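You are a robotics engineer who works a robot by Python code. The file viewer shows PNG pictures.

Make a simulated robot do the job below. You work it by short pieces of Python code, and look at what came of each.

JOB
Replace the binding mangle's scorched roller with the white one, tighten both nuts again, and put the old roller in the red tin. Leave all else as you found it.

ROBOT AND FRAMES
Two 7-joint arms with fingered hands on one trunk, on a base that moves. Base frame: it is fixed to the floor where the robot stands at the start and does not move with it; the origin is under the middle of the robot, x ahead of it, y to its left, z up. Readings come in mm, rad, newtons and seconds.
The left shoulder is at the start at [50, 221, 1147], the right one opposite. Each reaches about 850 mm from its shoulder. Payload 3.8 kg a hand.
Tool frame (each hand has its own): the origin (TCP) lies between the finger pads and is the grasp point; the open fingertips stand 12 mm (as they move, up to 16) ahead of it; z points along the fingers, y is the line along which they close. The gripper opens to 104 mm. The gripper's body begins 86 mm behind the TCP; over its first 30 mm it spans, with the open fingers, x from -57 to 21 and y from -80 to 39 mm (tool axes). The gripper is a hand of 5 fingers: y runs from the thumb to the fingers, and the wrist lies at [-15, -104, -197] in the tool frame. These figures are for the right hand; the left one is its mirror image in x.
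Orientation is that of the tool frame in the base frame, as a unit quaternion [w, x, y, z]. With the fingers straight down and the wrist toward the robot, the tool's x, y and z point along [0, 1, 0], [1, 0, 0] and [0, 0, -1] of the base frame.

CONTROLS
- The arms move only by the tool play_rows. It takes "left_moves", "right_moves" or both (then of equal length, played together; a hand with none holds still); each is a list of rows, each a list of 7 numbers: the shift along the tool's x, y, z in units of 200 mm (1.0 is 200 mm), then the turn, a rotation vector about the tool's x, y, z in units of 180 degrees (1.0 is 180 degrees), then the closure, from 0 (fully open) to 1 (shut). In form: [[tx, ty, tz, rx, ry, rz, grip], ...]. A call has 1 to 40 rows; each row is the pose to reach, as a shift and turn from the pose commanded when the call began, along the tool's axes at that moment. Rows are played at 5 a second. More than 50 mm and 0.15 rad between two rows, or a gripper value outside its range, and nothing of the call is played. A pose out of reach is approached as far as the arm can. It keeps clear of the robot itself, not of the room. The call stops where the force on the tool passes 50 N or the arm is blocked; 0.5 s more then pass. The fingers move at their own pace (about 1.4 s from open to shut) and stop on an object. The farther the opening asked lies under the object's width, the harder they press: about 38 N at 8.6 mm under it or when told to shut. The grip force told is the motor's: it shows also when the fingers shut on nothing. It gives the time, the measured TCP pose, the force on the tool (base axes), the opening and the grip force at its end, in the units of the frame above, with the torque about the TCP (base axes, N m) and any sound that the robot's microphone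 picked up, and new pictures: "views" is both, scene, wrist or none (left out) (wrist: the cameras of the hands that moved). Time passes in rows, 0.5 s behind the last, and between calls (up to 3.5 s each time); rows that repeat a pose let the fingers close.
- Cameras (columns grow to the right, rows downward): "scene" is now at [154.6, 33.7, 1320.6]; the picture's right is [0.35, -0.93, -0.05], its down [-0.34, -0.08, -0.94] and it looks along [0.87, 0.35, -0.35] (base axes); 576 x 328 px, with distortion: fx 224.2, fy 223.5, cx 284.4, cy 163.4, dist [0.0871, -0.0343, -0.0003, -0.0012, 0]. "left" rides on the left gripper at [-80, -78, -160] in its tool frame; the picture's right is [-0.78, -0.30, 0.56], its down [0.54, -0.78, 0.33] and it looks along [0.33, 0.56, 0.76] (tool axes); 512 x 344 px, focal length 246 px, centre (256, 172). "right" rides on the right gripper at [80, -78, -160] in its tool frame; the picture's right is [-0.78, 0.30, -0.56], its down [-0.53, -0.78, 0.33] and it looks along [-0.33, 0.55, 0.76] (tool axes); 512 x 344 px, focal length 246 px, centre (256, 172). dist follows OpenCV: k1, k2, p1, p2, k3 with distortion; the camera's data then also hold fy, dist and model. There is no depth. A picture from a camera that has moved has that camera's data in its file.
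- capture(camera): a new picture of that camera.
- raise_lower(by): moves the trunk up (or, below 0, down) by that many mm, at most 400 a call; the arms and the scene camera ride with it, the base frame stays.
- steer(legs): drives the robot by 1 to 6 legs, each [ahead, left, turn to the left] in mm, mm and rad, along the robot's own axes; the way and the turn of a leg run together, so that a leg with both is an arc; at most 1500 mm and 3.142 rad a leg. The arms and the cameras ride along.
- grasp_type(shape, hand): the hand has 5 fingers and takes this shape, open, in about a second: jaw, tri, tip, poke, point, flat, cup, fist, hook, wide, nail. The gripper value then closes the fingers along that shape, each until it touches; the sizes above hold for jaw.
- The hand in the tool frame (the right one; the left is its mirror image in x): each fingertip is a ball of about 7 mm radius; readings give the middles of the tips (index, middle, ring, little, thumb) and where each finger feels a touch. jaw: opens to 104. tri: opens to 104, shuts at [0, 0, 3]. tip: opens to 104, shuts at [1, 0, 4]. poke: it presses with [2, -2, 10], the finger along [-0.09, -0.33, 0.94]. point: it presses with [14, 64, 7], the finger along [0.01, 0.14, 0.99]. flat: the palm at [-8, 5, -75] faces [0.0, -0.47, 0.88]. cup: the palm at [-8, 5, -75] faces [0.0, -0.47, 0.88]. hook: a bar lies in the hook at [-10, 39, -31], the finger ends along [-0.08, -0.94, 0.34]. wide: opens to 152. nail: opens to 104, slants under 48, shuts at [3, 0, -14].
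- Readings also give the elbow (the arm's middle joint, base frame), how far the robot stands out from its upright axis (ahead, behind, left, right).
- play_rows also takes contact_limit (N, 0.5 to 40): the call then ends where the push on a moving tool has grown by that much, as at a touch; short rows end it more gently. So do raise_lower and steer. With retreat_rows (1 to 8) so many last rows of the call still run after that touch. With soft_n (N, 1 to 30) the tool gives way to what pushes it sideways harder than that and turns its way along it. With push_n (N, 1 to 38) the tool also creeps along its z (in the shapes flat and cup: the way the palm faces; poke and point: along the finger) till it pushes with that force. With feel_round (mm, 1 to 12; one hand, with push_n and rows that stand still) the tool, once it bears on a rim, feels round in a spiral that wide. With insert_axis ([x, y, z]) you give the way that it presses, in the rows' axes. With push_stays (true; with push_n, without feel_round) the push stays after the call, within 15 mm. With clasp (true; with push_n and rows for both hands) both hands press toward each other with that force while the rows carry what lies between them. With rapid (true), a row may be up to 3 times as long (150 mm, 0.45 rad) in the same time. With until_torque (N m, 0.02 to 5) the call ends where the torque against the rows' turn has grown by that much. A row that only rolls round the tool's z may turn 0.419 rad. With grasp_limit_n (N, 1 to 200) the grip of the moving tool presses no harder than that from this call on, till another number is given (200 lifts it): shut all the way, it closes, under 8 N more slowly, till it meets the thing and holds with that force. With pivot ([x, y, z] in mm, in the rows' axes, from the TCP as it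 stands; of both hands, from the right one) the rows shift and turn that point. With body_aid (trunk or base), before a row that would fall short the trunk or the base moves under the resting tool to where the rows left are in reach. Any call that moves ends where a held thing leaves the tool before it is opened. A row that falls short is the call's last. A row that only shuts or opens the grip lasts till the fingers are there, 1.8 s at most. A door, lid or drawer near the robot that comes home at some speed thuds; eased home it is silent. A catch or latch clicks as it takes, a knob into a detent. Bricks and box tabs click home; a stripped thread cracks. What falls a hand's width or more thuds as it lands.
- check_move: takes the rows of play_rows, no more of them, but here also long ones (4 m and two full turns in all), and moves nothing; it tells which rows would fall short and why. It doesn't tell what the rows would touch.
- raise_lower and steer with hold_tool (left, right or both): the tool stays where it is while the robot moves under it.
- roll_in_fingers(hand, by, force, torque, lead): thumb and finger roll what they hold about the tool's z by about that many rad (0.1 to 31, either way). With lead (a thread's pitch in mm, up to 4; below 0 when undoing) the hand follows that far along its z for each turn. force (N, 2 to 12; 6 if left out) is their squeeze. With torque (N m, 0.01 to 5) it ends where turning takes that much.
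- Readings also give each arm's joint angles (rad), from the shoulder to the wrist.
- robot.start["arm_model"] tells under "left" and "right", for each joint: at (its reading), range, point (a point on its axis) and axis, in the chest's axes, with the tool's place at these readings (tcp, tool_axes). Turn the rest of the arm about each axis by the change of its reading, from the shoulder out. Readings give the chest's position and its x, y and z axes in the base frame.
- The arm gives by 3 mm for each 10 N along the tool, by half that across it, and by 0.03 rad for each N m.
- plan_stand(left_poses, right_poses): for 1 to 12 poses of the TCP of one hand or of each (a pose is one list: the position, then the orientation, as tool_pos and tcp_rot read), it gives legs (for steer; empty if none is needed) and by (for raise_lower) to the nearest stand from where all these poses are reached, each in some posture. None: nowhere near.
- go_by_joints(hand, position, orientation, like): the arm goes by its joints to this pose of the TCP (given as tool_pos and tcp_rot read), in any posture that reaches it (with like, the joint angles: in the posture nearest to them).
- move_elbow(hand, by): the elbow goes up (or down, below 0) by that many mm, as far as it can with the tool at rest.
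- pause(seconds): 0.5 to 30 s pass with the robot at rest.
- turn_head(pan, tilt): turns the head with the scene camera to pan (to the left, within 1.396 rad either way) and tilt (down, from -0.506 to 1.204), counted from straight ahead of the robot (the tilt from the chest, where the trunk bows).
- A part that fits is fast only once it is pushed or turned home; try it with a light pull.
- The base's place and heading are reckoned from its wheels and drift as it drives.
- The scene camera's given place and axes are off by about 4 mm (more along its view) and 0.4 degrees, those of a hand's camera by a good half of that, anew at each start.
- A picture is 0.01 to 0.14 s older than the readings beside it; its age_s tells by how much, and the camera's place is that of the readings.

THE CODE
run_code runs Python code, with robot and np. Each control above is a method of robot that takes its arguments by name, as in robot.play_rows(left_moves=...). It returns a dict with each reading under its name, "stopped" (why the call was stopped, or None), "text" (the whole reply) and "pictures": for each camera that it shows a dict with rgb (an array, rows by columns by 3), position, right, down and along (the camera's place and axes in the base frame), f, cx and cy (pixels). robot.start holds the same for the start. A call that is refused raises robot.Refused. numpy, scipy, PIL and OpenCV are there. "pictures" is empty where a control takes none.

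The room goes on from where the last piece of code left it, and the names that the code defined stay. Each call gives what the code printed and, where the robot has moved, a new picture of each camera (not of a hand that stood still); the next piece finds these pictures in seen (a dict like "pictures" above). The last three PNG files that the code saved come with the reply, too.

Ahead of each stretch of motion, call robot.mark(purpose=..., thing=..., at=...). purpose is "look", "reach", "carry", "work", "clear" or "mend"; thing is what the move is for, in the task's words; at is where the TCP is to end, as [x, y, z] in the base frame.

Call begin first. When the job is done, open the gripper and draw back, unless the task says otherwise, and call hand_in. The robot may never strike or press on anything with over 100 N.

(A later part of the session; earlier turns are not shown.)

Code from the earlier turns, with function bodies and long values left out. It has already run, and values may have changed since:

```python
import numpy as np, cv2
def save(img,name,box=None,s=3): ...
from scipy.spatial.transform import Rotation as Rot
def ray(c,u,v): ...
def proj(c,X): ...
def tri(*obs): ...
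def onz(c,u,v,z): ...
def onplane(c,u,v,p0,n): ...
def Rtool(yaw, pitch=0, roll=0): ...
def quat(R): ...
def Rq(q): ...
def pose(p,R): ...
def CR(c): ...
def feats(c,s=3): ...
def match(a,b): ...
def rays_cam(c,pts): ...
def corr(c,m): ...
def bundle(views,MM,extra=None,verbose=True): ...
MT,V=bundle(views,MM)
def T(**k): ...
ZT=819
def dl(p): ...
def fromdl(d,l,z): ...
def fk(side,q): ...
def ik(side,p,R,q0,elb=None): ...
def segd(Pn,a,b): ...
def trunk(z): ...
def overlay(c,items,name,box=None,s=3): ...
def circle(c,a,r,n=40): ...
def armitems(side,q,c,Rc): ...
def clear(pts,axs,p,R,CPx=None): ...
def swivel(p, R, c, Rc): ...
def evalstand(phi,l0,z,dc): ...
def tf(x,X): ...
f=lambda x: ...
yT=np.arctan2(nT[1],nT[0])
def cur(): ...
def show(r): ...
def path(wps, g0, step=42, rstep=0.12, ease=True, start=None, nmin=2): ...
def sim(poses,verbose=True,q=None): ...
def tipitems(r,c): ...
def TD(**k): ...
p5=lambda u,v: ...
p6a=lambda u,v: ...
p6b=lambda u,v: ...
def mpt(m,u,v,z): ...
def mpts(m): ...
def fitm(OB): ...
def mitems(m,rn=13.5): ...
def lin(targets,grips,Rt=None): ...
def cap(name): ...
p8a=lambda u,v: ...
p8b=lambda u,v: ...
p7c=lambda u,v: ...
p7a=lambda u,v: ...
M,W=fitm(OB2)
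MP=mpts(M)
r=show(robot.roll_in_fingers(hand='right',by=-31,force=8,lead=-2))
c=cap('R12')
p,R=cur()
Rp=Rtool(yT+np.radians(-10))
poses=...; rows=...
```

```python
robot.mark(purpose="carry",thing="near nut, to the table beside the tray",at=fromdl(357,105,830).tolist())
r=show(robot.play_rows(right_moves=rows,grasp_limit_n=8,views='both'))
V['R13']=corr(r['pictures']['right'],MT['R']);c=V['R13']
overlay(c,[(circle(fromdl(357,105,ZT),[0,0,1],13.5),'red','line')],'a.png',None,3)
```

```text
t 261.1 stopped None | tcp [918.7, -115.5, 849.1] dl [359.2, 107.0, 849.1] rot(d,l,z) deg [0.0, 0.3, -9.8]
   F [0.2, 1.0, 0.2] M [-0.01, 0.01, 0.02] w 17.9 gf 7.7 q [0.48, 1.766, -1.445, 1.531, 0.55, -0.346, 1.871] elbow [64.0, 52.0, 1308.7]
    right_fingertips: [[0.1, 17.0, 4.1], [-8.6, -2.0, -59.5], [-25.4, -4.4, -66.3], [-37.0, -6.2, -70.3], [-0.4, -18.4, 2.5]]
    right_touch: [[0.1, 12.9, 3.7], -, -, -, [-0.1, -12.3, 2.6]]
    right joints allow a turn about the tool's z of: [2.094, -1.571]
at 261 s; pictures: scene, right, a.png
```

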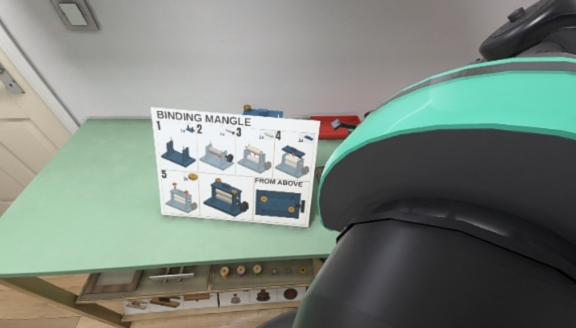

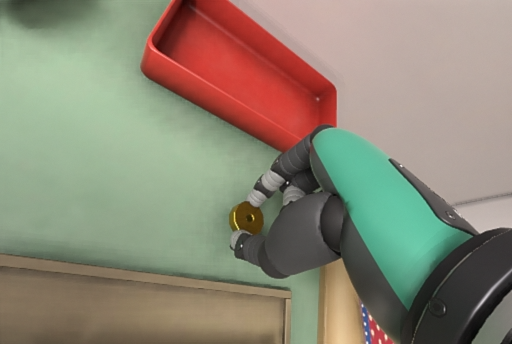

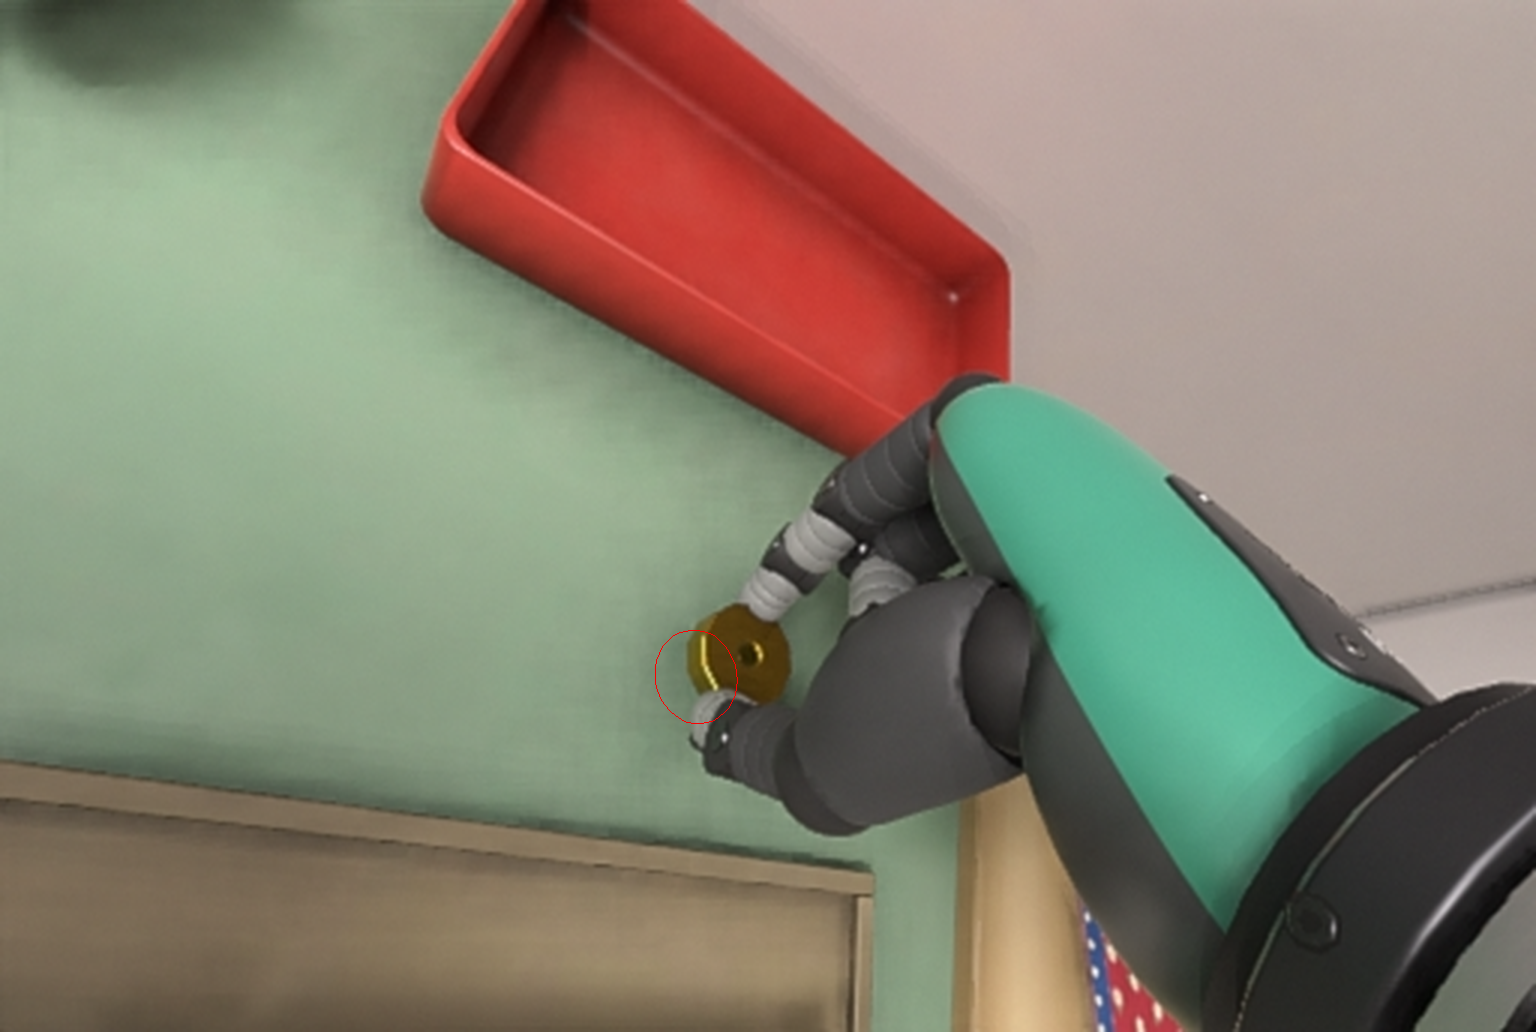

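```python
for nm,px,z in [('tray back a',(0,762),824),('tray back b',(873,872),824),('tin bottom a',(440,228),819),('tin bottom b',(850,458),819),('tin rim a',(465,150),857),('tin rim b',(900,418),857),('tin rim BR',(1006,262),857),('rim back',(688,0),857),('rim left',(518,0),857),('table edge',(955,900),819)]:
    print(nm,dl(onz(V['R13'],px[0]/3,px[1]/3,z)))
tg=[fromdl(357,105,z) for z in (843,838,835,833.5,832.5,831.5,830.5,829.5,828.5,827.5,826.5,825.5,824.5)]
r=show(robot.play_rows(right_moves=lin(tg,1,Rp),contact_limit=2,views='wrist'))
V['R14']=corr(r['pictures']['right'],MT['R'])
overlay(V['R14'],tipitems(r,V['R14']),'a.png',(190,160,310,290),9)
```

```text
tray back a [299.8 234.9 824. ]
tray back b [317.   36.9 824. ]
tin bottom a [457.3 217.6 819. ]
tin bottom b [456.6  61.9 819. ]
tin rim a [451.2 217.  857. ]
tin rim b [450.2  70.8 857. ]
tin rim BR [564.   20.8 857. ]
rim back [569.1 182.4 857. ]
rim left [513.1 224.6 857. ]
table edge [315.5  -2.7 819. ]
t 262.7 stopped stopped in row 5 (right hand): the force on the tool changed by as much as was asked; the commanded pose now lies on the row's line, as far along as the tool got | tcp [918.1, -120.3, 834.8] dl [357.4, 102.5, 834.8] rot(d,l,z) deg [0.0, -0.3, -10.1]
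   F [0.3, 0.4, -0.1] M [0.0, 0.02, 0.0] w 17.8 gf 8.1 q [0.504, 1.737, -1.494, 1.511, 0.45, -0.351, 1.976] elbow [62.6, 56.2, 1298.2]
    right_fingertips: [[0.1, 17.0, 4.1], [-8.6, -2.0, -59.5], [-25.4, -4.4, -66.3], [-37.0, -6.2, -70.3], [-0.4, -18.4, 2.5]]
    right_touch: [[-0.2, 13.2, 4.0], -, -, -, [-0.1, -12.8, 3.8]]
    right joints allow a turn about the tool's z of: [2.094, -0.349]
    stopped in row 5 (right hand): the force on the tool changed by as much as was asked; the commanded pose now lies on the row's line, as far along as the tool got
at 263 s; pictures: scene, right, a.png
```

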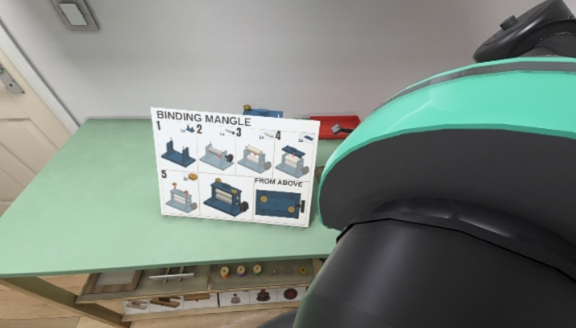

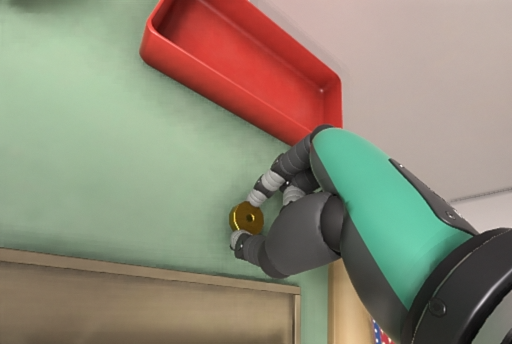

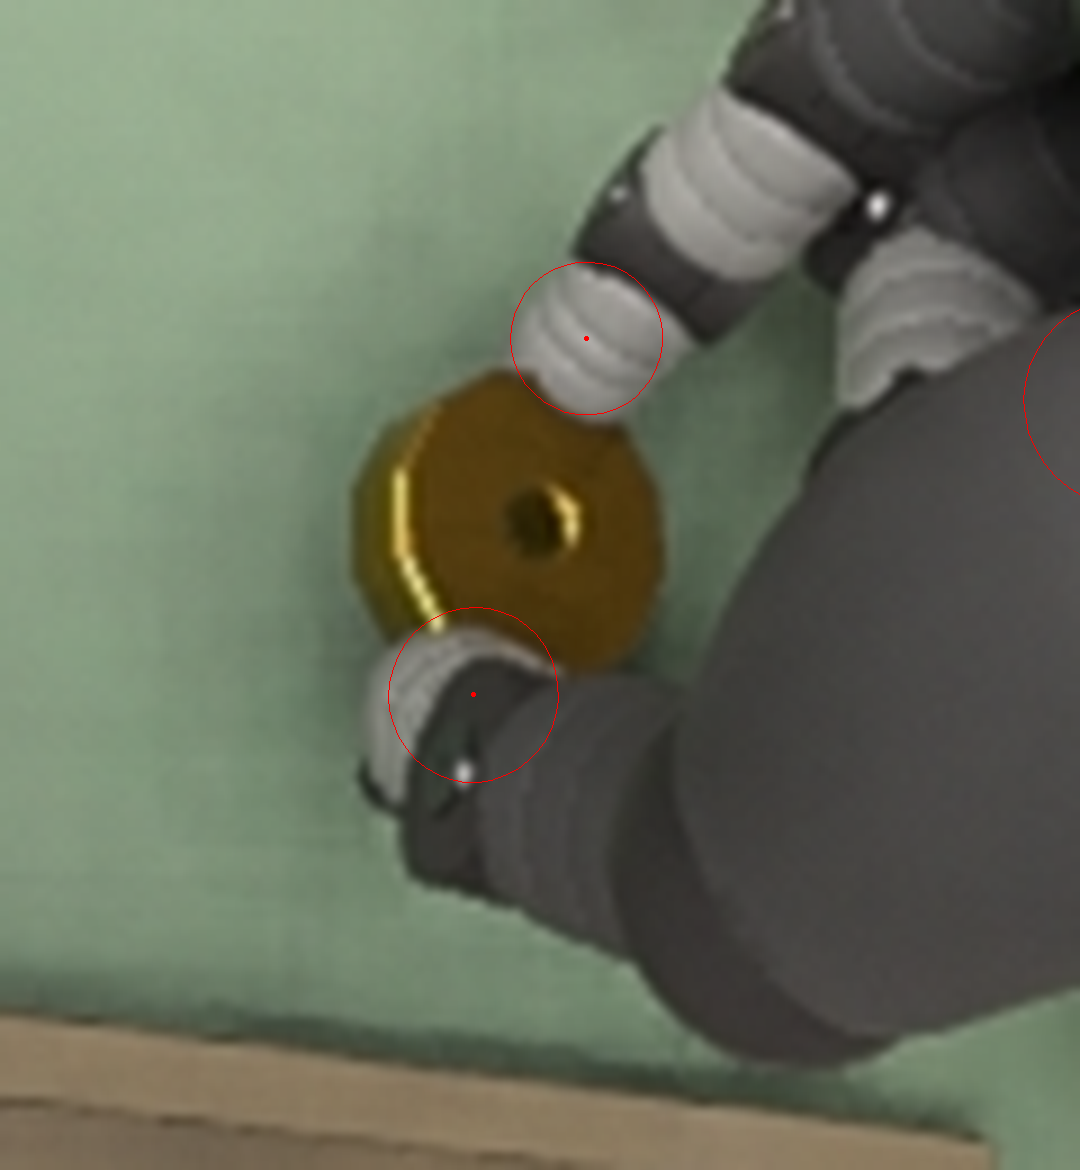

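```python
def dz_rows(dzs,g):
    p,R=cur();return lin([p+[0,0,d] for d in dzs],g)
r=show(robot.play_rows(right_moves=dz_rows([-1,-2,-3,-4,-5,-6,-7,-8,-9,-10],1),contact_limit=3))
```

```text
t 263.7 stopped stopped in row 3 (right hand): the force on the tool changed by as much as was asked; the commanded pose now lies on the row's line, as far along as the tool got | tcp [918.1, -120.8, 834.3] dl [357.3, 102.1, 834.3] rot(d,l,z) deg [0.0, -0.3, -10.1]
   F [0.2, 0.7, 0.1] M [-0.01, 0.01, 0.02] w 19.5 gf 7.8 q [0.504, 1.735, -1.496, 1.51, 0.447, -0.349, 1.979] elbow [62.6, 56.2, 1298.2]
    right_fingertips: [[0.1, 17.0, 4.1], [-8.6, -2.0, -59.5], [-25.4, -4.4, -66.3], [-37.0, -6.2, -70.3], [-0.1, -18.9, 3.5]]
    right_touch: [[0.0, 13.3, 3.9], -, -, -, [0.0, -13.0, 3.5]]
    right joints allow a turn about the tool's z of: [2.094, -0.349]
    stopped in row 3 (right hand): the force on the tool changed by as much as was asked; the commanded pose now lies on the row's line, as far along as the tool got
at 264 s; pictures: scene
```

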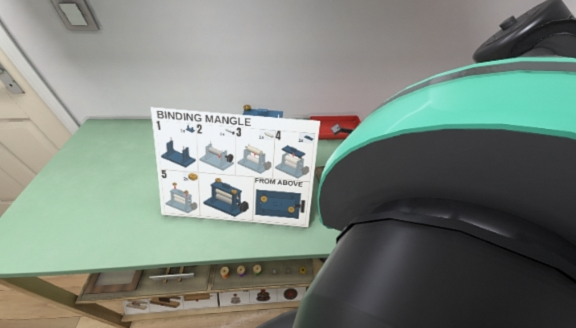

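```python
ZT2=823.3
nut1=cur()
p,R=cur()
robot.mark(purpose="clear",thing="near nut",at=(p+[0,0,30]).tolist())
r=show(robot.play_rows(right_moves=lin([p,p,p+[0,0,4],p+[0,0,22]],[.66,.62,.62,.6]),views='wrist'))
V['R15']=corr(r['pictures']['right'],MT['R'])
rows,poses=path([(fromdl(375,140,935),Rp,.6),(fromdl(430,300,1005),Rtool(yT+np.radians(-5)),.58),(fromdl(488,460,1003),Rtool(yT+np.radians(-5)),.58),(fromdl(495.6,476.4,975),Rtool(yT+np.radians(-5)),.58)],.6,step=42)
sim(poses);print(robot.check_move(right_moves=rows)['text'])
print('strokes');sim([(fromdl(495.6,476.4,951),Rtool(yT+np.radians(a))) for a in (-30,-15,0,15,30,45,60)],q=sim(poses,False))
save(V['R15']['rgb'],'a.png',(190,160,310,290),7)
```

```text
t 266.2 stopped None | tcp [916.3, -119.2, 856.8] dl [356.0, 104.1, 856.8] rot(d,l,z) deg [0.0, -0.3, -10.1]
   F [0.1, 0.6, -1.0] M [0.04, 0.0, -0.03] w 42.2 gf 0.1 q [0.49, 1.796, -1.459, 1.567, 0.513, -0.358, 1.916] elbow [58.4, 49.7, 1315.5]
    right_fingertips: [[0.4, 27.9, 3.3], [-8.1, -3.9, -46.8], [-25.4, -6.9, -55.9], [-36.0, -8.7, -62.2], [0.1, -30.2, 3.8]]
    right joints allow a turn about the tool's z of: [2.269, -1.745]
[359.0, 109.0, 875.0] err 0 [0.47, 1.84, -1.41, 1.6, 0.6, -0.37, 1.84] elbow [56.0, 50.0, 1328.0] cam 67
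[366.0, 122.0, 907.0] err 0 [0.42, 1.9, -1.3, 1.65, 0.76, -0.4, 1.69] elbow [51.0, 51.0, 1347.0] cam 69
[375.0, 140.0, 935.0] err 0 [0.39, 1.94, -1.19, 1.69, 0.9, -0.45, 1.57] elbow [50.0, 54.0, 1360.0] cam 72
[385.0, 166.0, 957.0] err 0 [0.37, 1.94, -1.09, 1.7, 1.0, -0.53, 1.47] elbow [51.0, 56.0, 1363.0] cam 78
[397.0, 199.0, 977.0] err 0 [0.37, 1.91, -0.98, 1.7, 1.06, -0.62, 1.38] elbow [56.0, 59.0, 1358.0] hous 73
[409.0, 236.0, 993.0] err 0 [0.37, 1.84, -0.85, 1.67, 1.08, -0.74, 1.29] elbow [65.0, 63.0, 1341.0] hous 75
[421.0, 274.0, 1003.0] err 0 [0.38, 1.72, -0.71, 1.62, 1.05, -0.88, 1.22] elbow [77.0, 70.0, 1311.0] hous 87
[433.0, 310.0, 1005.0] err 0 [0.42, 1.53, -0.58, 1.55, 0.95, -1.04, 1.14] elbow [90.0, 85.0, 1266.0] hous 94
[447.0, 349.0, 1005.0] err 0 [0.53, 1.31, -0.51, 1.45, 0.8, -1.18, 1.05] elbow [102.0, 117.0, 1217.0] fore 95
[461.0, 389.0, 1005.0] err 0 [0.68, 1.13, -0.53, 1.33, 0.67, -1.26, 0.98] elbow [113.0, 161.0, 1188.0] fore 77
[475.0, 427.0, 1004.0] err 0 [0.83, 0.98, -0.57, 1.18, 0.57, -1.28, 0.93] elbow [122.0, 205.0, 1177.0] fore 69
[487.0, 457.0, 1003.0] err 0 [0.94, 0.87, -0.61, 1.03, 0.51, -1.26, 0.89] elbow [126.0, 244.0, 1177.0] elb 60
[493.0, 471.0, 988.0] err 0 [0.98, 0.8, -0.64, 0.91, 0.48, -1.21, 0.88] elbow [126.0, 266.0, 1176.0] elb 60
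[496.0, 476.0, 975.0] err 0 [1.0, 0.76, -0.65, 0.85, 0.46, -1.18, 0.88] elbow [125.0, 275.0, 1174.0] fore 56
every row is in reach
right fingertips at the last pose, as now bent (base frame): [[986.0, 280.0, 970.0], [956.0, 266.0, 1021.0], [956.0, 250.0, 1029.0], [956.0, 239.0, 1036.0], [930.0, 271.0, 971.0]]
strokes
[496.0, 476.0, 951.0] err 0 [1.18, 0.54, -0.7, 0.43, 0.24, -1.24, 1.26] elbow [117.0, 350.0, 1195.0] fore 56
[496.0, 476.0, 951.0] err 0 [1.03, 0.68, -0.66, 0.72, 0.35, -1.19, 1.05] elbow [121.0, 302.0, 1172.0] fore 44
[496.0, 476.0, 951.0] err 0 [0.95, 0.76, -0.62, 0.83, 0.49, -1.09, 0.79] elbow [121.0, 273.0, 1166.0] fore 41
[496.0, 476.0, 951.0] err 0 [0.92, 0.81, -0.59, 0.85, 0.67, -0.98, 0.47] elbow [122.0, 257.0, 1166.0] fore 41
[496.0, 476.0, 951.0] err 0 [0.93, 0.82, -0.56, 0.78, 0.9, -0.92, 0.06] elbow [124.0, 255.0, 1169.0] fore 44
[496.0, 476.0, 951.0] err 0 [1.01, 0.77, -0.52, 0.59, 1.11, -0.93, -0.43] elbow [128.0, 272.0, 1180.0] fore 52
[496.0, 476.0, 951.0] err 10 [1.29, 0.63, -0.46, 0.09, 1.19, -1.0, -1.04] elbow [133.0, 325.0, 1232.0] fore 85
at 266 s; pictures: scene, right, a.png
```

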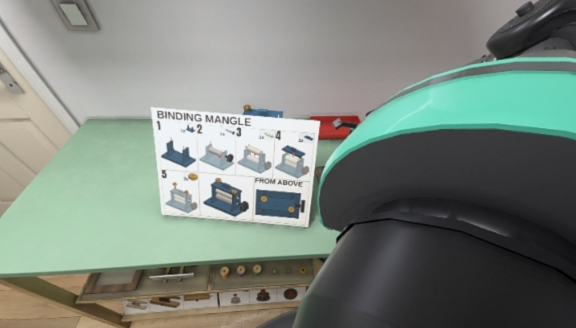

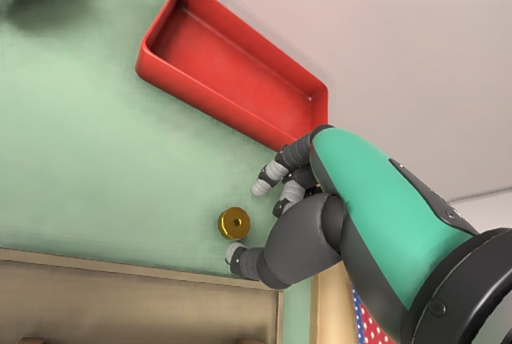

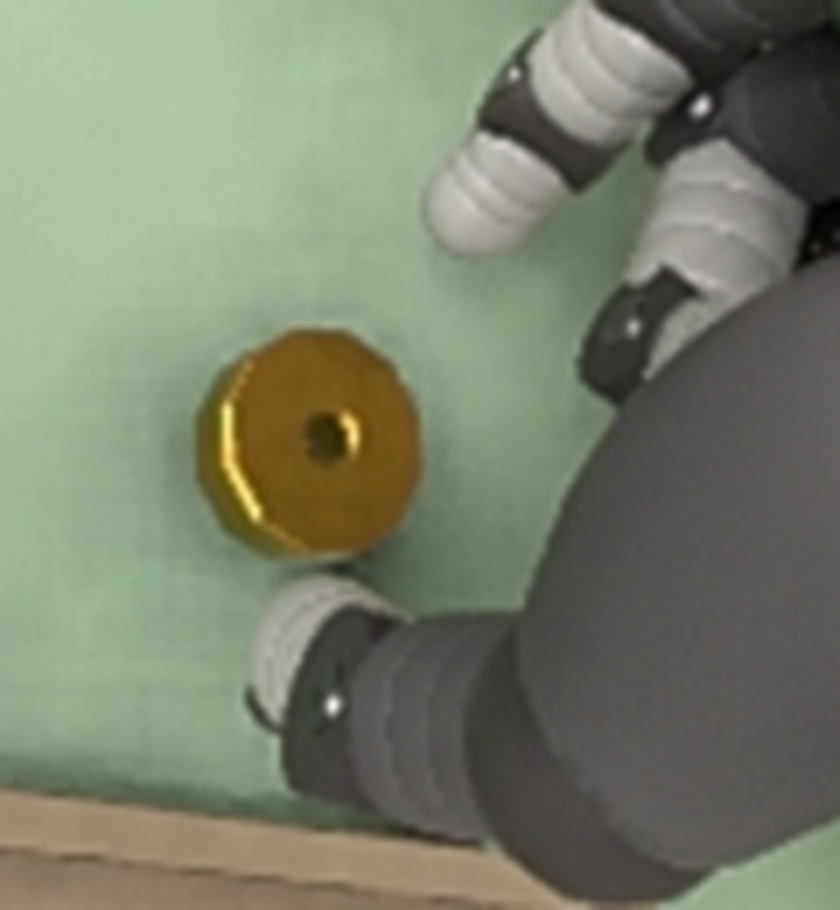

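```python
robot.mark(purpose="reach",thing="far nut",at=fromdl(495.6,476.4,951).tolist())
r=show(robot.play_rows(right_moves=rows,views='both'))
V['R16']=corr(r['pictures']['right'],MT['R']);c=V['R16']
overlay(c,tipitems(r,c)+mitems(M)[2:],'a.png',(170,150,350,310),7)
sim([cur()])
```

```text
t 269.6 stopped None | tcp [956.8, 276.4, 973.6] dl [493.7, 477.1, 973.6] rot(d,l,z) deg [0.0, 0.2, -5.0]
   F [0.2, -0.2, 0.4] M [0.02, -0.01, 0.02] w 43.4 gf 0.0 q [1.011, 0.766, -0.677, 0.843, 0.48, -1.169, 0.89] elbow [123.2, 273.9, 1173.1]
    right_fingertips: [[-0.2, 29.1, 3.3], [-8.1, -3.9, -46.8], [-25.4, -6.9, -55.9], [-36.0, -8.7, -62.2], [0.1, -30.2, 3.8]]
    right joints allow a turn about the tool's z of: [0.524, -1.047]
[494.0, 477.0, 974.0] err 0 [1.0, 0.77, -0.68, 0.86, 0.48, -1.18, 0.9] elbow [126.0, 273.0, 1175.0] fore 56
at 270 s; pictures: scene, right, a.png
```

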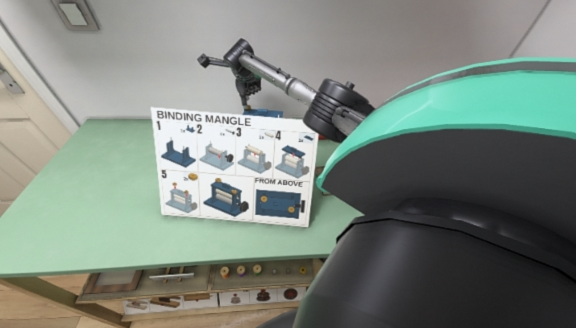

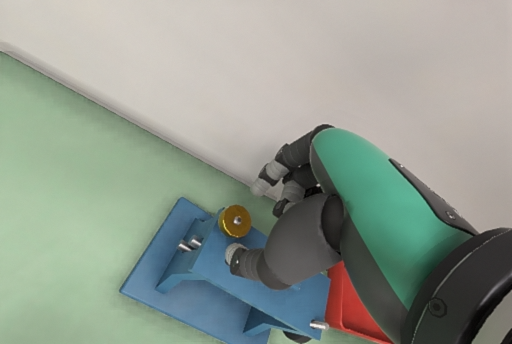

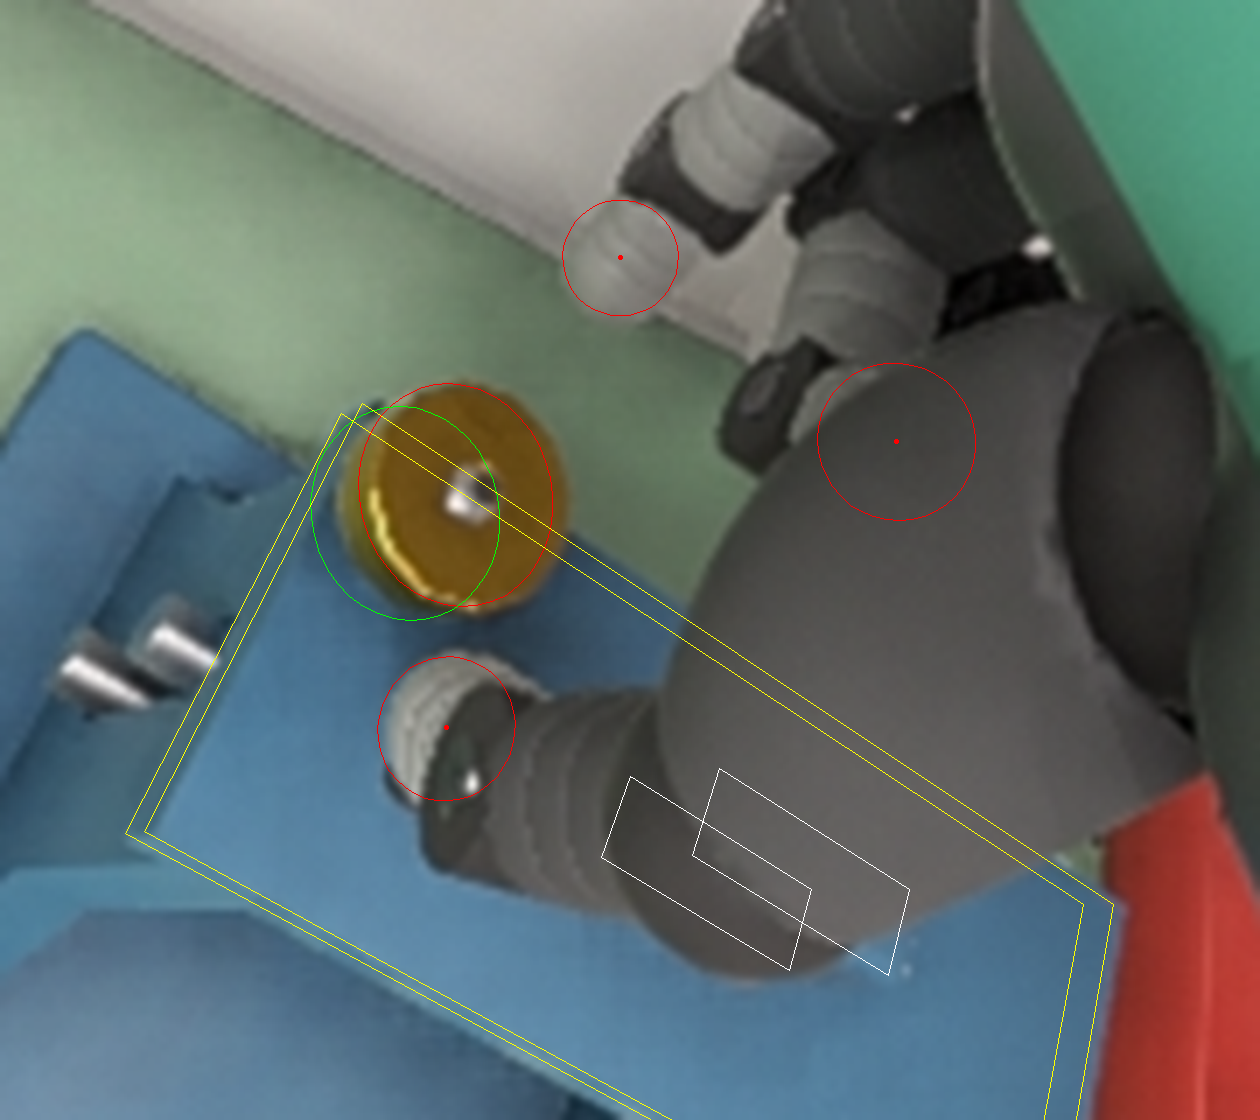

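```python
# hand camera in the tool frame, tuned so that a held nut's top centre sits where it was seen
Rc_t=np.array([[-0.776,0.297,-0.557],[-0.535,-0.777,0.332],[-0.334,0.556,0.761]]).T
CT=corr(dict(position=np.array([80,-78,-160.]),right=Rc_t[:,0],down=Rc_t[:,1],along=Rc_t[:,2],f=246.,cx=256.,cy=172.),MT['R'])
print('pinch centre would project to',proj(CT,[0,-.5,0]),'seen',(190+535/9,160+523/9))
def toolpt(u,v,z): return onz(CT,u,v,z)
print('held nut in tool',toolpt(190+535/9,160+523/9,0))
p,R=cur();x=toolpt(170+468/7,150+497/7,p[2]-949.7);print('far nut in tool',x,dl(p+R@x))
r=show(robot.move_elbow(hand='right',by=60))
```

```text
pinch centre would project to [[249.29426938 217.69309493]] seen (249.44444444444446, 218.11111111111111)
held nut in tool [-0.2 -0.7  0. ]
far nut in tool [-1.6  2.3 23.9] [495.8 475.3 949.7]
t 271.0 stopped None | tcp [959.2, 277.2, 973.3] dl [496.3, 477.3, 973.3] rot(d,l,z) deg [0.1, 0.1, -5.0]
   F [-0.3, 0.7, -0.5] M [-0.01, -0.04, -0.01] w 43.4 gf 0.1 q [1.391, 0.89, -1.564, 0.84, 0.998, -0.997, 1.101] elbow [141.8, 265.8, 1236.5]
    right_fingertips: [[-0.2, 29.1, 3.3], [-8.1, -3.9, -46.8], [-25.4, -6.9, -55.9], [-36.0, -8.7, -62.2], [0.1, -30.2, 3.8]]
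at 271 s; pictures: scene
```

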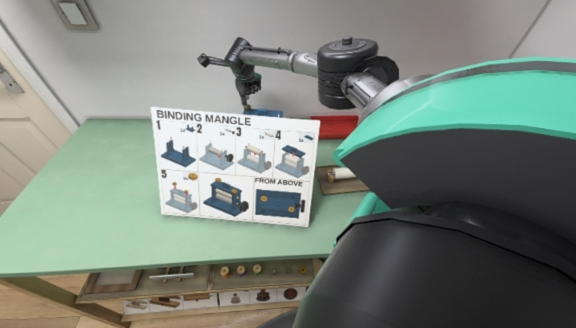

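```python
c=cap('R17')
def tview(c,items,name,box=(190,170,290,270),s=10):
    cc=dict(CT);cc['rgb']=c['rgb'];overlay(cc,items,name,box,s)
def nutring(x,col='cyan'): return [(circle(x,[0,0,1],13.5),col,'line'),(np.array(x),col)]
tview(c,nutring([-1.6,2.3,23.9]),'a.png')
```

```text
at 271 s; pictures: a.png
```

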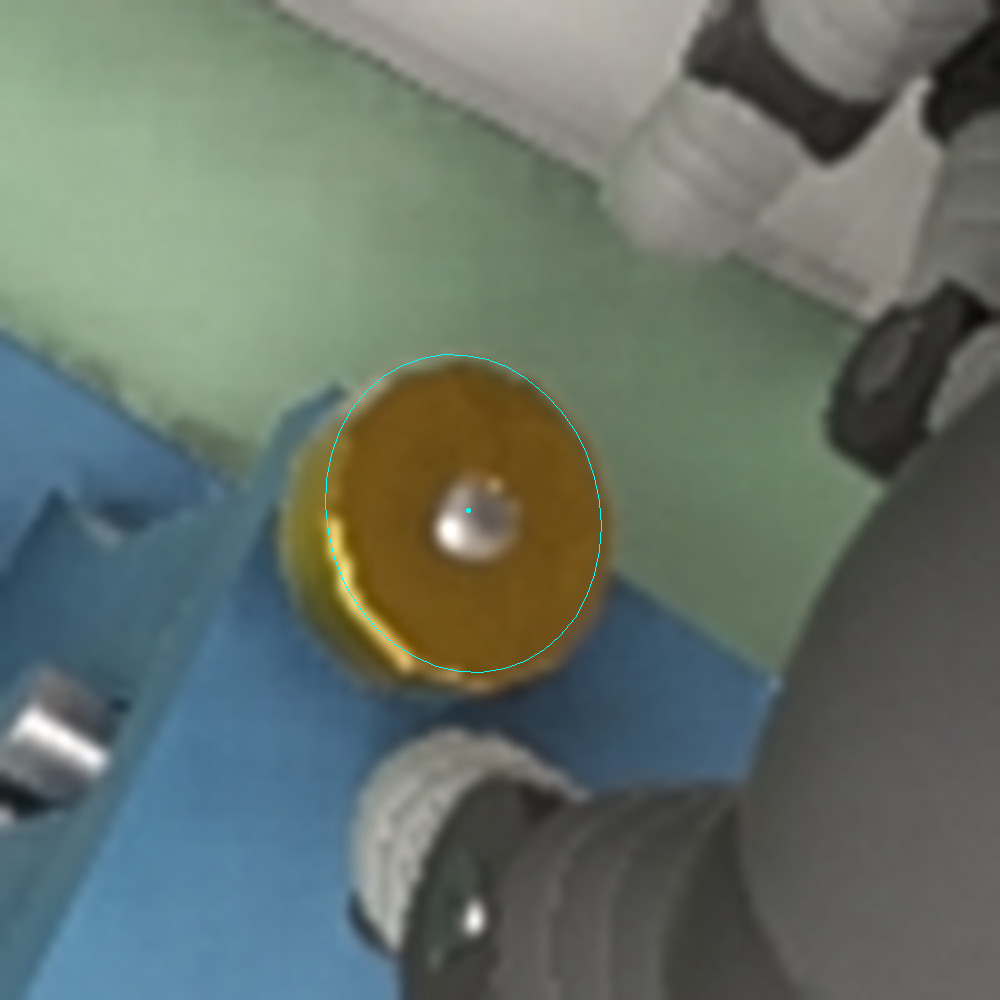

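```python
x=toolpt(190+47.2,170+52.2,23.6);print(x)
def trows(offs,g,rv=(0,0,0)):
    if np.isscalar(g):g=[g]*len(offs)
    return [[float(a) for a in np.r_[np.array(o)/200,np.array(rv)/np.pi,gg]] for o,gg in zip(offs,g)]
ox,oy=x[0]+.2,x[1]+.6
r=show(robot.play_rows(right_moves=trows([(ox,oy,z) for z in (7,13,17,19.5,21,22,23,24,25,26,27,28)],[.6]+[.63]*11),contact_limit=3,views='wrist'))
V['R18']=corr(r['pictures']['right'],MT['R'])
tview(V['R18'],nutring([-.2,-.6,0]),'a.png')
```

```text
[-2.2  1.4 23.6]
t 274.1 stopped stopped in row 12 (right hand): the force on the tool changed by as much as was asked; the commanded pose now lies on the row's line, as far along as the tool got | tcp [960.6, 274.2, 950.1] dl [496.9, 474.0, 950.1] rot(d,l,z) deg [0.2, 0.1, -5.0]
   F [0.2, -0.5, 0.2] M [0.02, 0.03, -0.03] w 39.5 gf 0.0 q [1.342, 0.866, -1.553, 0.789, 0.995, -0.949, 1.098] elbow [141.3, 269.9, 1227.8]
    right_fingertips: [[0.3, 25.8, 4.1], [-8.2, -4.8, -46.5], [-25.4, -6.9, -55.9], [-37.0, -7.4, -61.4], [0.0, -26.7, 2.8]]
    right_touch: [-, -, -, -, [4.6, -29.6, 11.5]]
    right joints allow a turn about the tool's z of: [0.349, -0.873]
    stopped in row 12 (right hand): the force on the tool changed by as much as was asked; the commanded pose now lies on the row's line, as far along as the tool got
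at 274 s; pictures: scene, right, a.png
```

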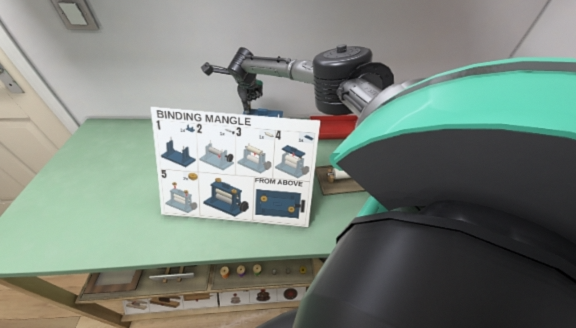

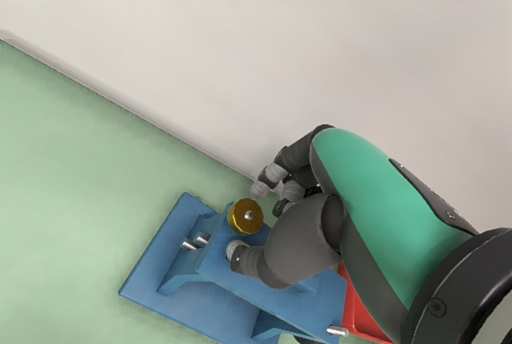

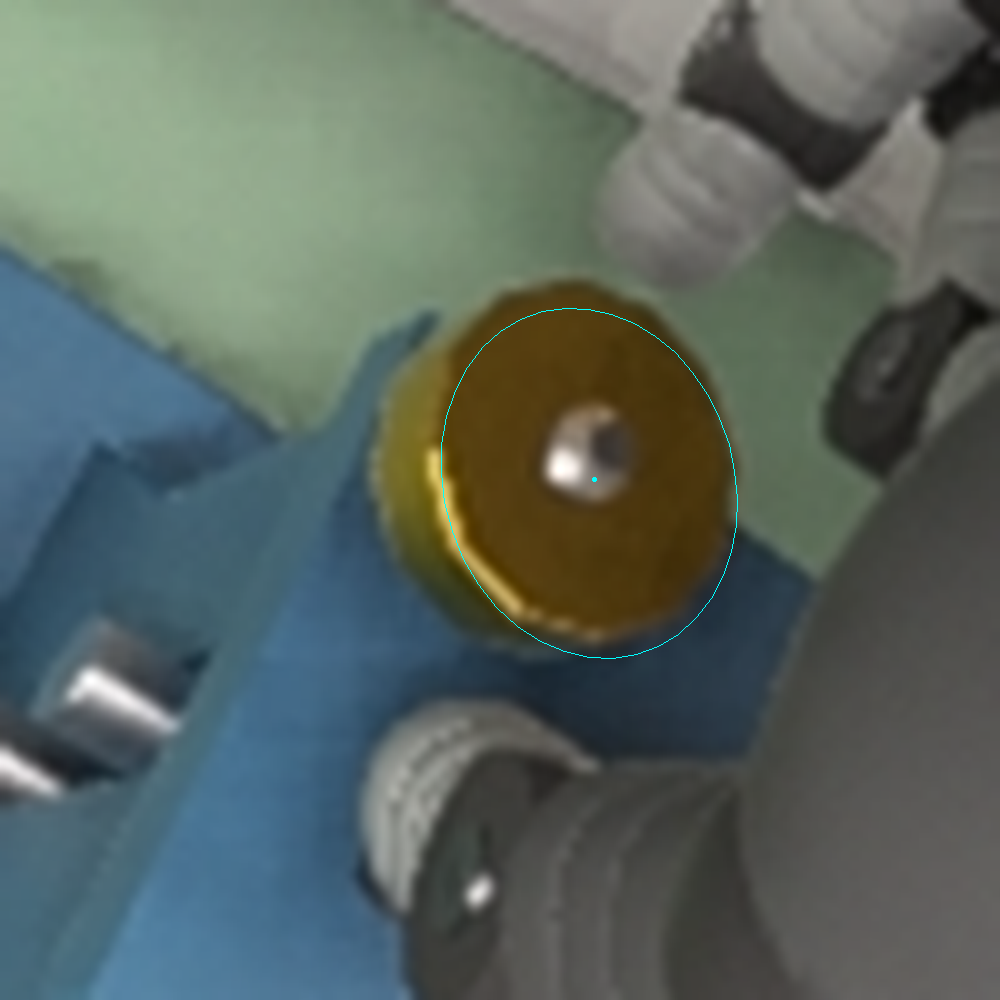

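```python
x=toolpt(190+58.4,170+45.8,-0.3);print(x)
robot.mark(purpose="work",thing="unscrew the far nut",at=fromdl(496,475.5,960).tolist())
r=show(robot.play_rows(right_moves=trows([(x[0]+.2,x[1]+.6,-.3)],.67)))
r=show(robot.roll_in_fingers(hand='right',by=-6.28,force=10,lead=-0.5))
c=cap('R19');tview(c,nutring([-.2,-.6,0]),'a.png');sim([cur()])
```

```text
[ 1.4  0.3 -0.3]
t 274.9 stopped None | tcp [962.6, 275.4, 948.7] dl [499.1, 474.7, 948.7] rot(d,l,z) deg [0.0, 0.2, -5.0]
   F [1.1, 0.1, 0.0] M [0.02, -0.03, 0.0] w 33.2 gf 0.0 q [1.342, 0.857, -1.552, 0.777, 0.997, -0.948, 1.093] elbow [140.5, 274.2, 1228.5]
    right_fingertips: [[0.0, 22.5, 3.2], [-8.3, -3.9, -47.6], [-25.1, -7.9, -55.9], [-35.8, -8.3, -61.7], [0.1, -22.6, 2.6]]
    right_touch: [-, -, -, -, [2.8, -27.1, 11.6]]
    right joints allow a turn about the tool's z of: [0.349, -0.873]
t 343.8 stopped None | tcp [961.3, 274.3, 951.5] dl [497.6, 473.9, 951.5] rot(d,l,z) deg [-0.3, 0.9, 24.6]
   F [0.2, 0.2, 0.3] M [-0.03, -0.01, 0.01] w 31.1 gf 0.1 q [1.124, 0.909, -1.072, 0.766, 1.126, -0.829, 0.279] elbow [136.1, 248.2, 1198.7]
    right_mean force: [0.08, 0.18, -0.27]
    right_fingertips: [[0.0, 22.5, 3.2], [-9.2, -3.4, -47.5], [-25.1, -7.9, -55.9], [-36.8, -8.2, -63.8], [0.1, -23.6, 2.6]]
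    fingers rolled: -4.189
    strokes: 8
[498.0, 474.0, 952.0] err 0 [1.12, 0.91, -1.07, 0.77, 1.12, -0.83, 0.28] elbow [135.0, 248.0, 1201.0] fore 66
at 344 s; pictures: scene, right, a.png
```

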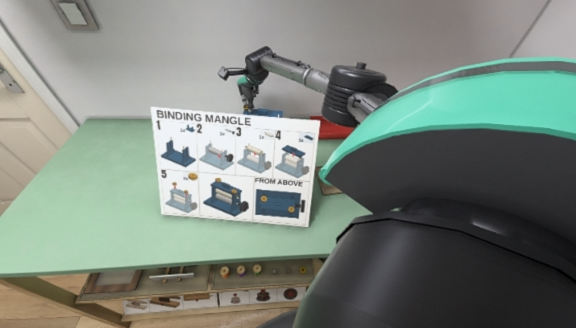

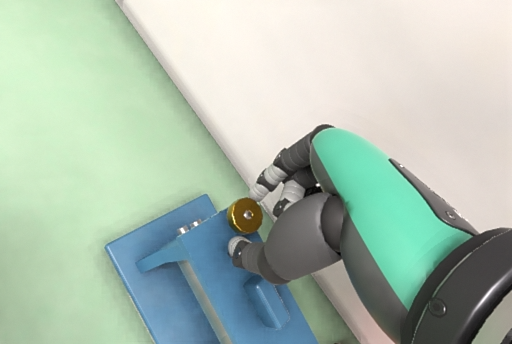

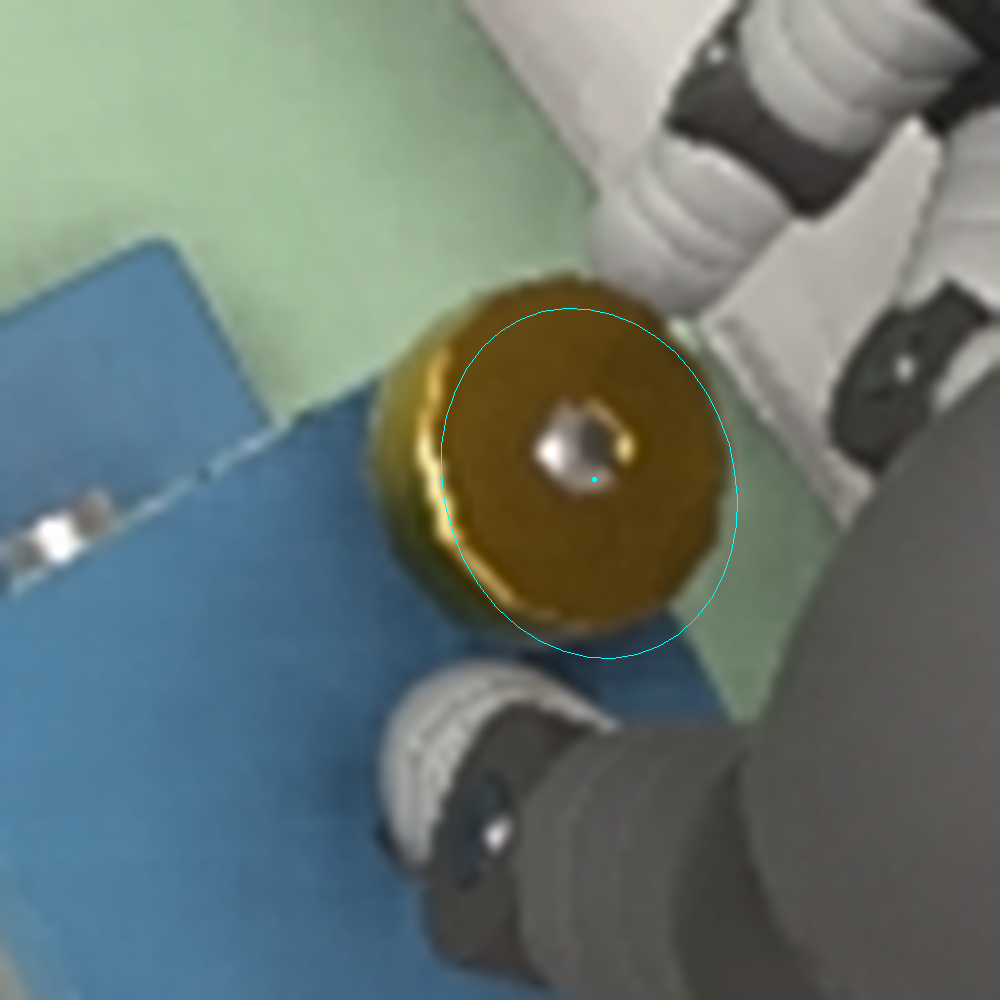

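```python
def trunk(z):
    return np.array([np.interp(z,[1152,1200,1233,1283,1373],[9.5,-3,-11,-21.3,-32.6]),0,z]),np.interp(z,[1152,1200,1233,1283,1373],[.141,.095,.065,.029,.001])
def chest(z,b=(185.4,-11.3),h=1.085):
    Rb=Rot.from_euler('z',h).as_matrix();c,pt=trunk(z);return np.r_[b,0]+Rb@c,Rb@Rot.from_euler('y',pt).as_matrix()
for z in (1283,1233,1200,1170):
    c,Rc=chest(z);sh=c+Rc@[39.7,-221,0]
    print(z,'shoulder',dl(sh),[(a,int(np.linalg.norm(fromdl(497,474.5,951)+Rtool(yT+np.radians(a))@[-15,-104,-197]-sh))) for a in (-45,-35,-25,0,25,45,55,65,75)])
    for k,(p_,yw,pi) in dict(nutL=(fromdl(497,474.5,951),.2,0),nutR=(fromdl(440,363,951),-.5,0),roll=(fromdl(467,420,912),-.14,0),white=(fromdl(262,133,857),.1,0),park=(fromdl(357,104,834),-.17,0),tin=(fromdl(505,130,850),0,.2)).items():
        res=swivel(p_,Rtool(yT+yw,pi),c,Rc);ok=[r_ for r_ in res if r_[2]>30]
        if ok:
            best=max(ok,key=lambda r:r[3]);print('    ',k,'elbow z for 30 mm room %d..%d'%(min(r_[1][2] for r_ in ok),max(r_[1][2] for r_ in ok)),best[0].round(2).tolist(),'marg %.2f'%best[3])
        else: print('    ',k,'none')
```

```text
1283 shoulder [-149.1  255.6 1281.8] [(-45, 642), (-35, 627), (-25, 614), (0, 594), (25, 596), (45, 613), (55, 626), (65, 641), (75, 657)]
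     nutL elbow z for 30 mm room 1150..1294 [1.3, 0.93, -1.48, 0.83, 1.11, -0.8, 0.74] marg 0.79
     nutR elbow z for 30 mm room 1148..1312 [1.45, 1.22, -1.77, 1.31, 0.92, -1.21, 1.67] marg 0.79
     roll elbow z for 30 mm room 1185..1291 [1.21, 1.06, -1.51, 1.07, 0.88, -0.95, 1.3] marg 1.04
     white elbow z for 30 mm room 1151..1372 [0.59, 1.95, -1.68, 1.9, -0.17, -0.37, 2.34] marg 0.62
     park elbow z for 30 mm room 1225..1327 [0.52, 1.73, -1.51, 1.5, 0.46, -0.34, 1.95] marg 0.84
     tin elbow z for 30 mm room 1073..1235 [0.89, 1.37, -1.73, 0.83, 0.94, -0.08, 1.26] marg 0.80
1233 shoulder [-142.2  263.2 1230.4] [(-45, 624), (-35, 609), (-25, 596), (0, 575), (25, 578), (45, 595), (55, 608), (65, 624), (75, 641)]
     nutL elbow z for 30 mm room 1145..1284 [1.49, 1.04, -1.6, 0.99, 1.15, -0.89, 0.78] marg 0.96
     nutR elbow z for 30 mm room 1149..1269 [1.68, 1.3, -1.87, 1.42, 0.95, -1.3, 1.63] marg 0.69
     roll elbow z for 30 mm room 1176..1265 [1.41, 1.17, -1.62, 1.23, 0.93, -1.04, 1.3] marg 0.95
     white elbow z for 30 mm room 1137..1365 [0.5, 2.12, -1.56, 2.01, -0.17, -0.32, 2.39] marg 0.45
     park elbow z for 30 mm room 1038..1323 [0.77, 1.88, -1.62, 1.64, 0.67, -0.38, 1.68] marg 0.68
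     tin elbow z for 30 mm room 1013..1211 [0.74, 1.55, -1.41, 1.05, 1.02, -0.19, 1.08] marg 1.02
1200 shoulder [-136.9  269.1 1196.2] [(-45, 613), (-35, 598), (-25, 585), (0, 565), (25, 567), (45, 585), (55, 599), (65, 614), (75, 631)]
     nutL elbow z for 30 mm room 1157..1273 [1.56, 1.09, -1.56, 1.08, 1.13, -0.97, 0.77] marg 1.00
     nutR elbow z for 30 mm room 1151..1243 [1.77, 1.35, -1.83, 1.48, 0.95, -1.38, 1.58] marg 0.63
     roll elbow z for 30 mm room 1172..1244 [1.48, 1.23, -1.58, 1.31, 0.93, -1.11, 1.27] marg 0.90
     white elbow z for 30 mm room 1117..1359 [0.64, 2.23, -1.59, 2.08, 0.06, -0.26, 2.12] marg 0.33
     park elbow z for 30 mm room 998..1318 [0.82, 1.99, -1.58, 1.71, 0.8, -0.4, 1.53] marg 0.58
     tin elbow z for 30 mm room 1160..1240 [0.96, 1.65, -1.53, 1.16, 1.09, -0.24, 0.98] marg 0.92
1170 shoulder [-131.7  274.7 1165.1] [(-45, 604), (-35, 589), (-25, 576), (0, 556), (25, 559), (45, 577), (55, 591), (65, 606), (75, 623)]
     nutL elbow z for 30 mm room 1156..1262 [1.63, 1.14, -1.53, 1.14, 1.13, -1.04, 0.76] marg 0.96
     nutR elbow z for 30 mm room 1145..1214 [1.97, 1.38, -1.94, 1.53, 0.98, -1.43, 1.55] marg 0.57
     roll elbow z for 30 mm room 1177..1227 [1.9, 1.25, -2.0, 1.38, 1.05, -1.1, 1.29] marg 0.56
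     white elbow z for 30 mm room 1117..1349 [0.72, 2.34, -1.58, 2.13, 0.33, -0.22, 1.84] marg 0.22
     park elbow z for 30 mm room 976..1311 [0.85, 2.07, -1.54, 1.77, 0.93, -0.41, 1.4] marg 0.49
     tin elbow z for 30 mm room 1015..1235 [1.18, 1.73, -1.63, 1.24, 1.16, -0.31, 0.85] marg 0.83
at 344 s; pictures: none, as the robot has not moved
```

```python
r=show(robot.move_elbow(hand='right',by=60))
r=show(robot.raise_lower(by=-50,hold_tool='right'));print(r['chest position'],r['chest axes'])
c=cap('R20');tview(c,nutring([-.2,-.6,0]),'a.png');sim([cur()])
```

```text
t 345.6 stopped None | tcp [961.4, 274.0, 951.5] dl [497.6, 473.6, 951.5] rot(d,l,z) deg [-0.3, 0.9, 24.6]
   F [0.0, -0.3, -0.4] M [0.01, -0.01, 0.0] w 31.1 gf 0.0 q [1.559, 0.911, -2.053, 0.764, 1.733, -0.592, 0.33] elbow [144.0, 259.2, 1261.7]
    right_fingertips: [[0.0, 22.5, 3.2], [-9.2, -3.4, -47.5], [-25.1, -7.9, -55.9], [-36.3, -8.5, -62.0], [0.1, -23.6, 2.6]]
t 347.0 stopped None | tcp [962.8, 273.7, 953.4] dl [498.9, 473.0, 953.4] rot(d,l,z) deg [-0.3, 0.9, 24.6]
   F [0.7, -0.5, -0.2] M [-0.02, 0.0, 0.0] w 31.1 gf 0.1 q [1.744, 1.014, -2.072, 0.932, 1.623, -0.686, 0.407] elbow [150.4, 234.3, 1235.9]
    right_fingertips: [[0.0, 22.5, 3.2], [-9.2, -3.4, -47.5], [-25.1, -7.9, -55.9], [-36.3, -8.5, -62.0], [0.1, -23.6, 2.6]]
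[180.2, -21.6, 1233.4] [[0.4652, 0.883, -0.0624], [-0.8847, 0.4661, 0.0], [0.0291, 0.0552, 0.998]]
[499.0, 473.0, 953.0] err 0 [1.74, 1.01, -2.07, 0.92, 1.63, -0.69, 0.4] elbow [150.0, 238.0, 1236.0] elb 86
at 347 s; pictures: scene, left, a.png
```

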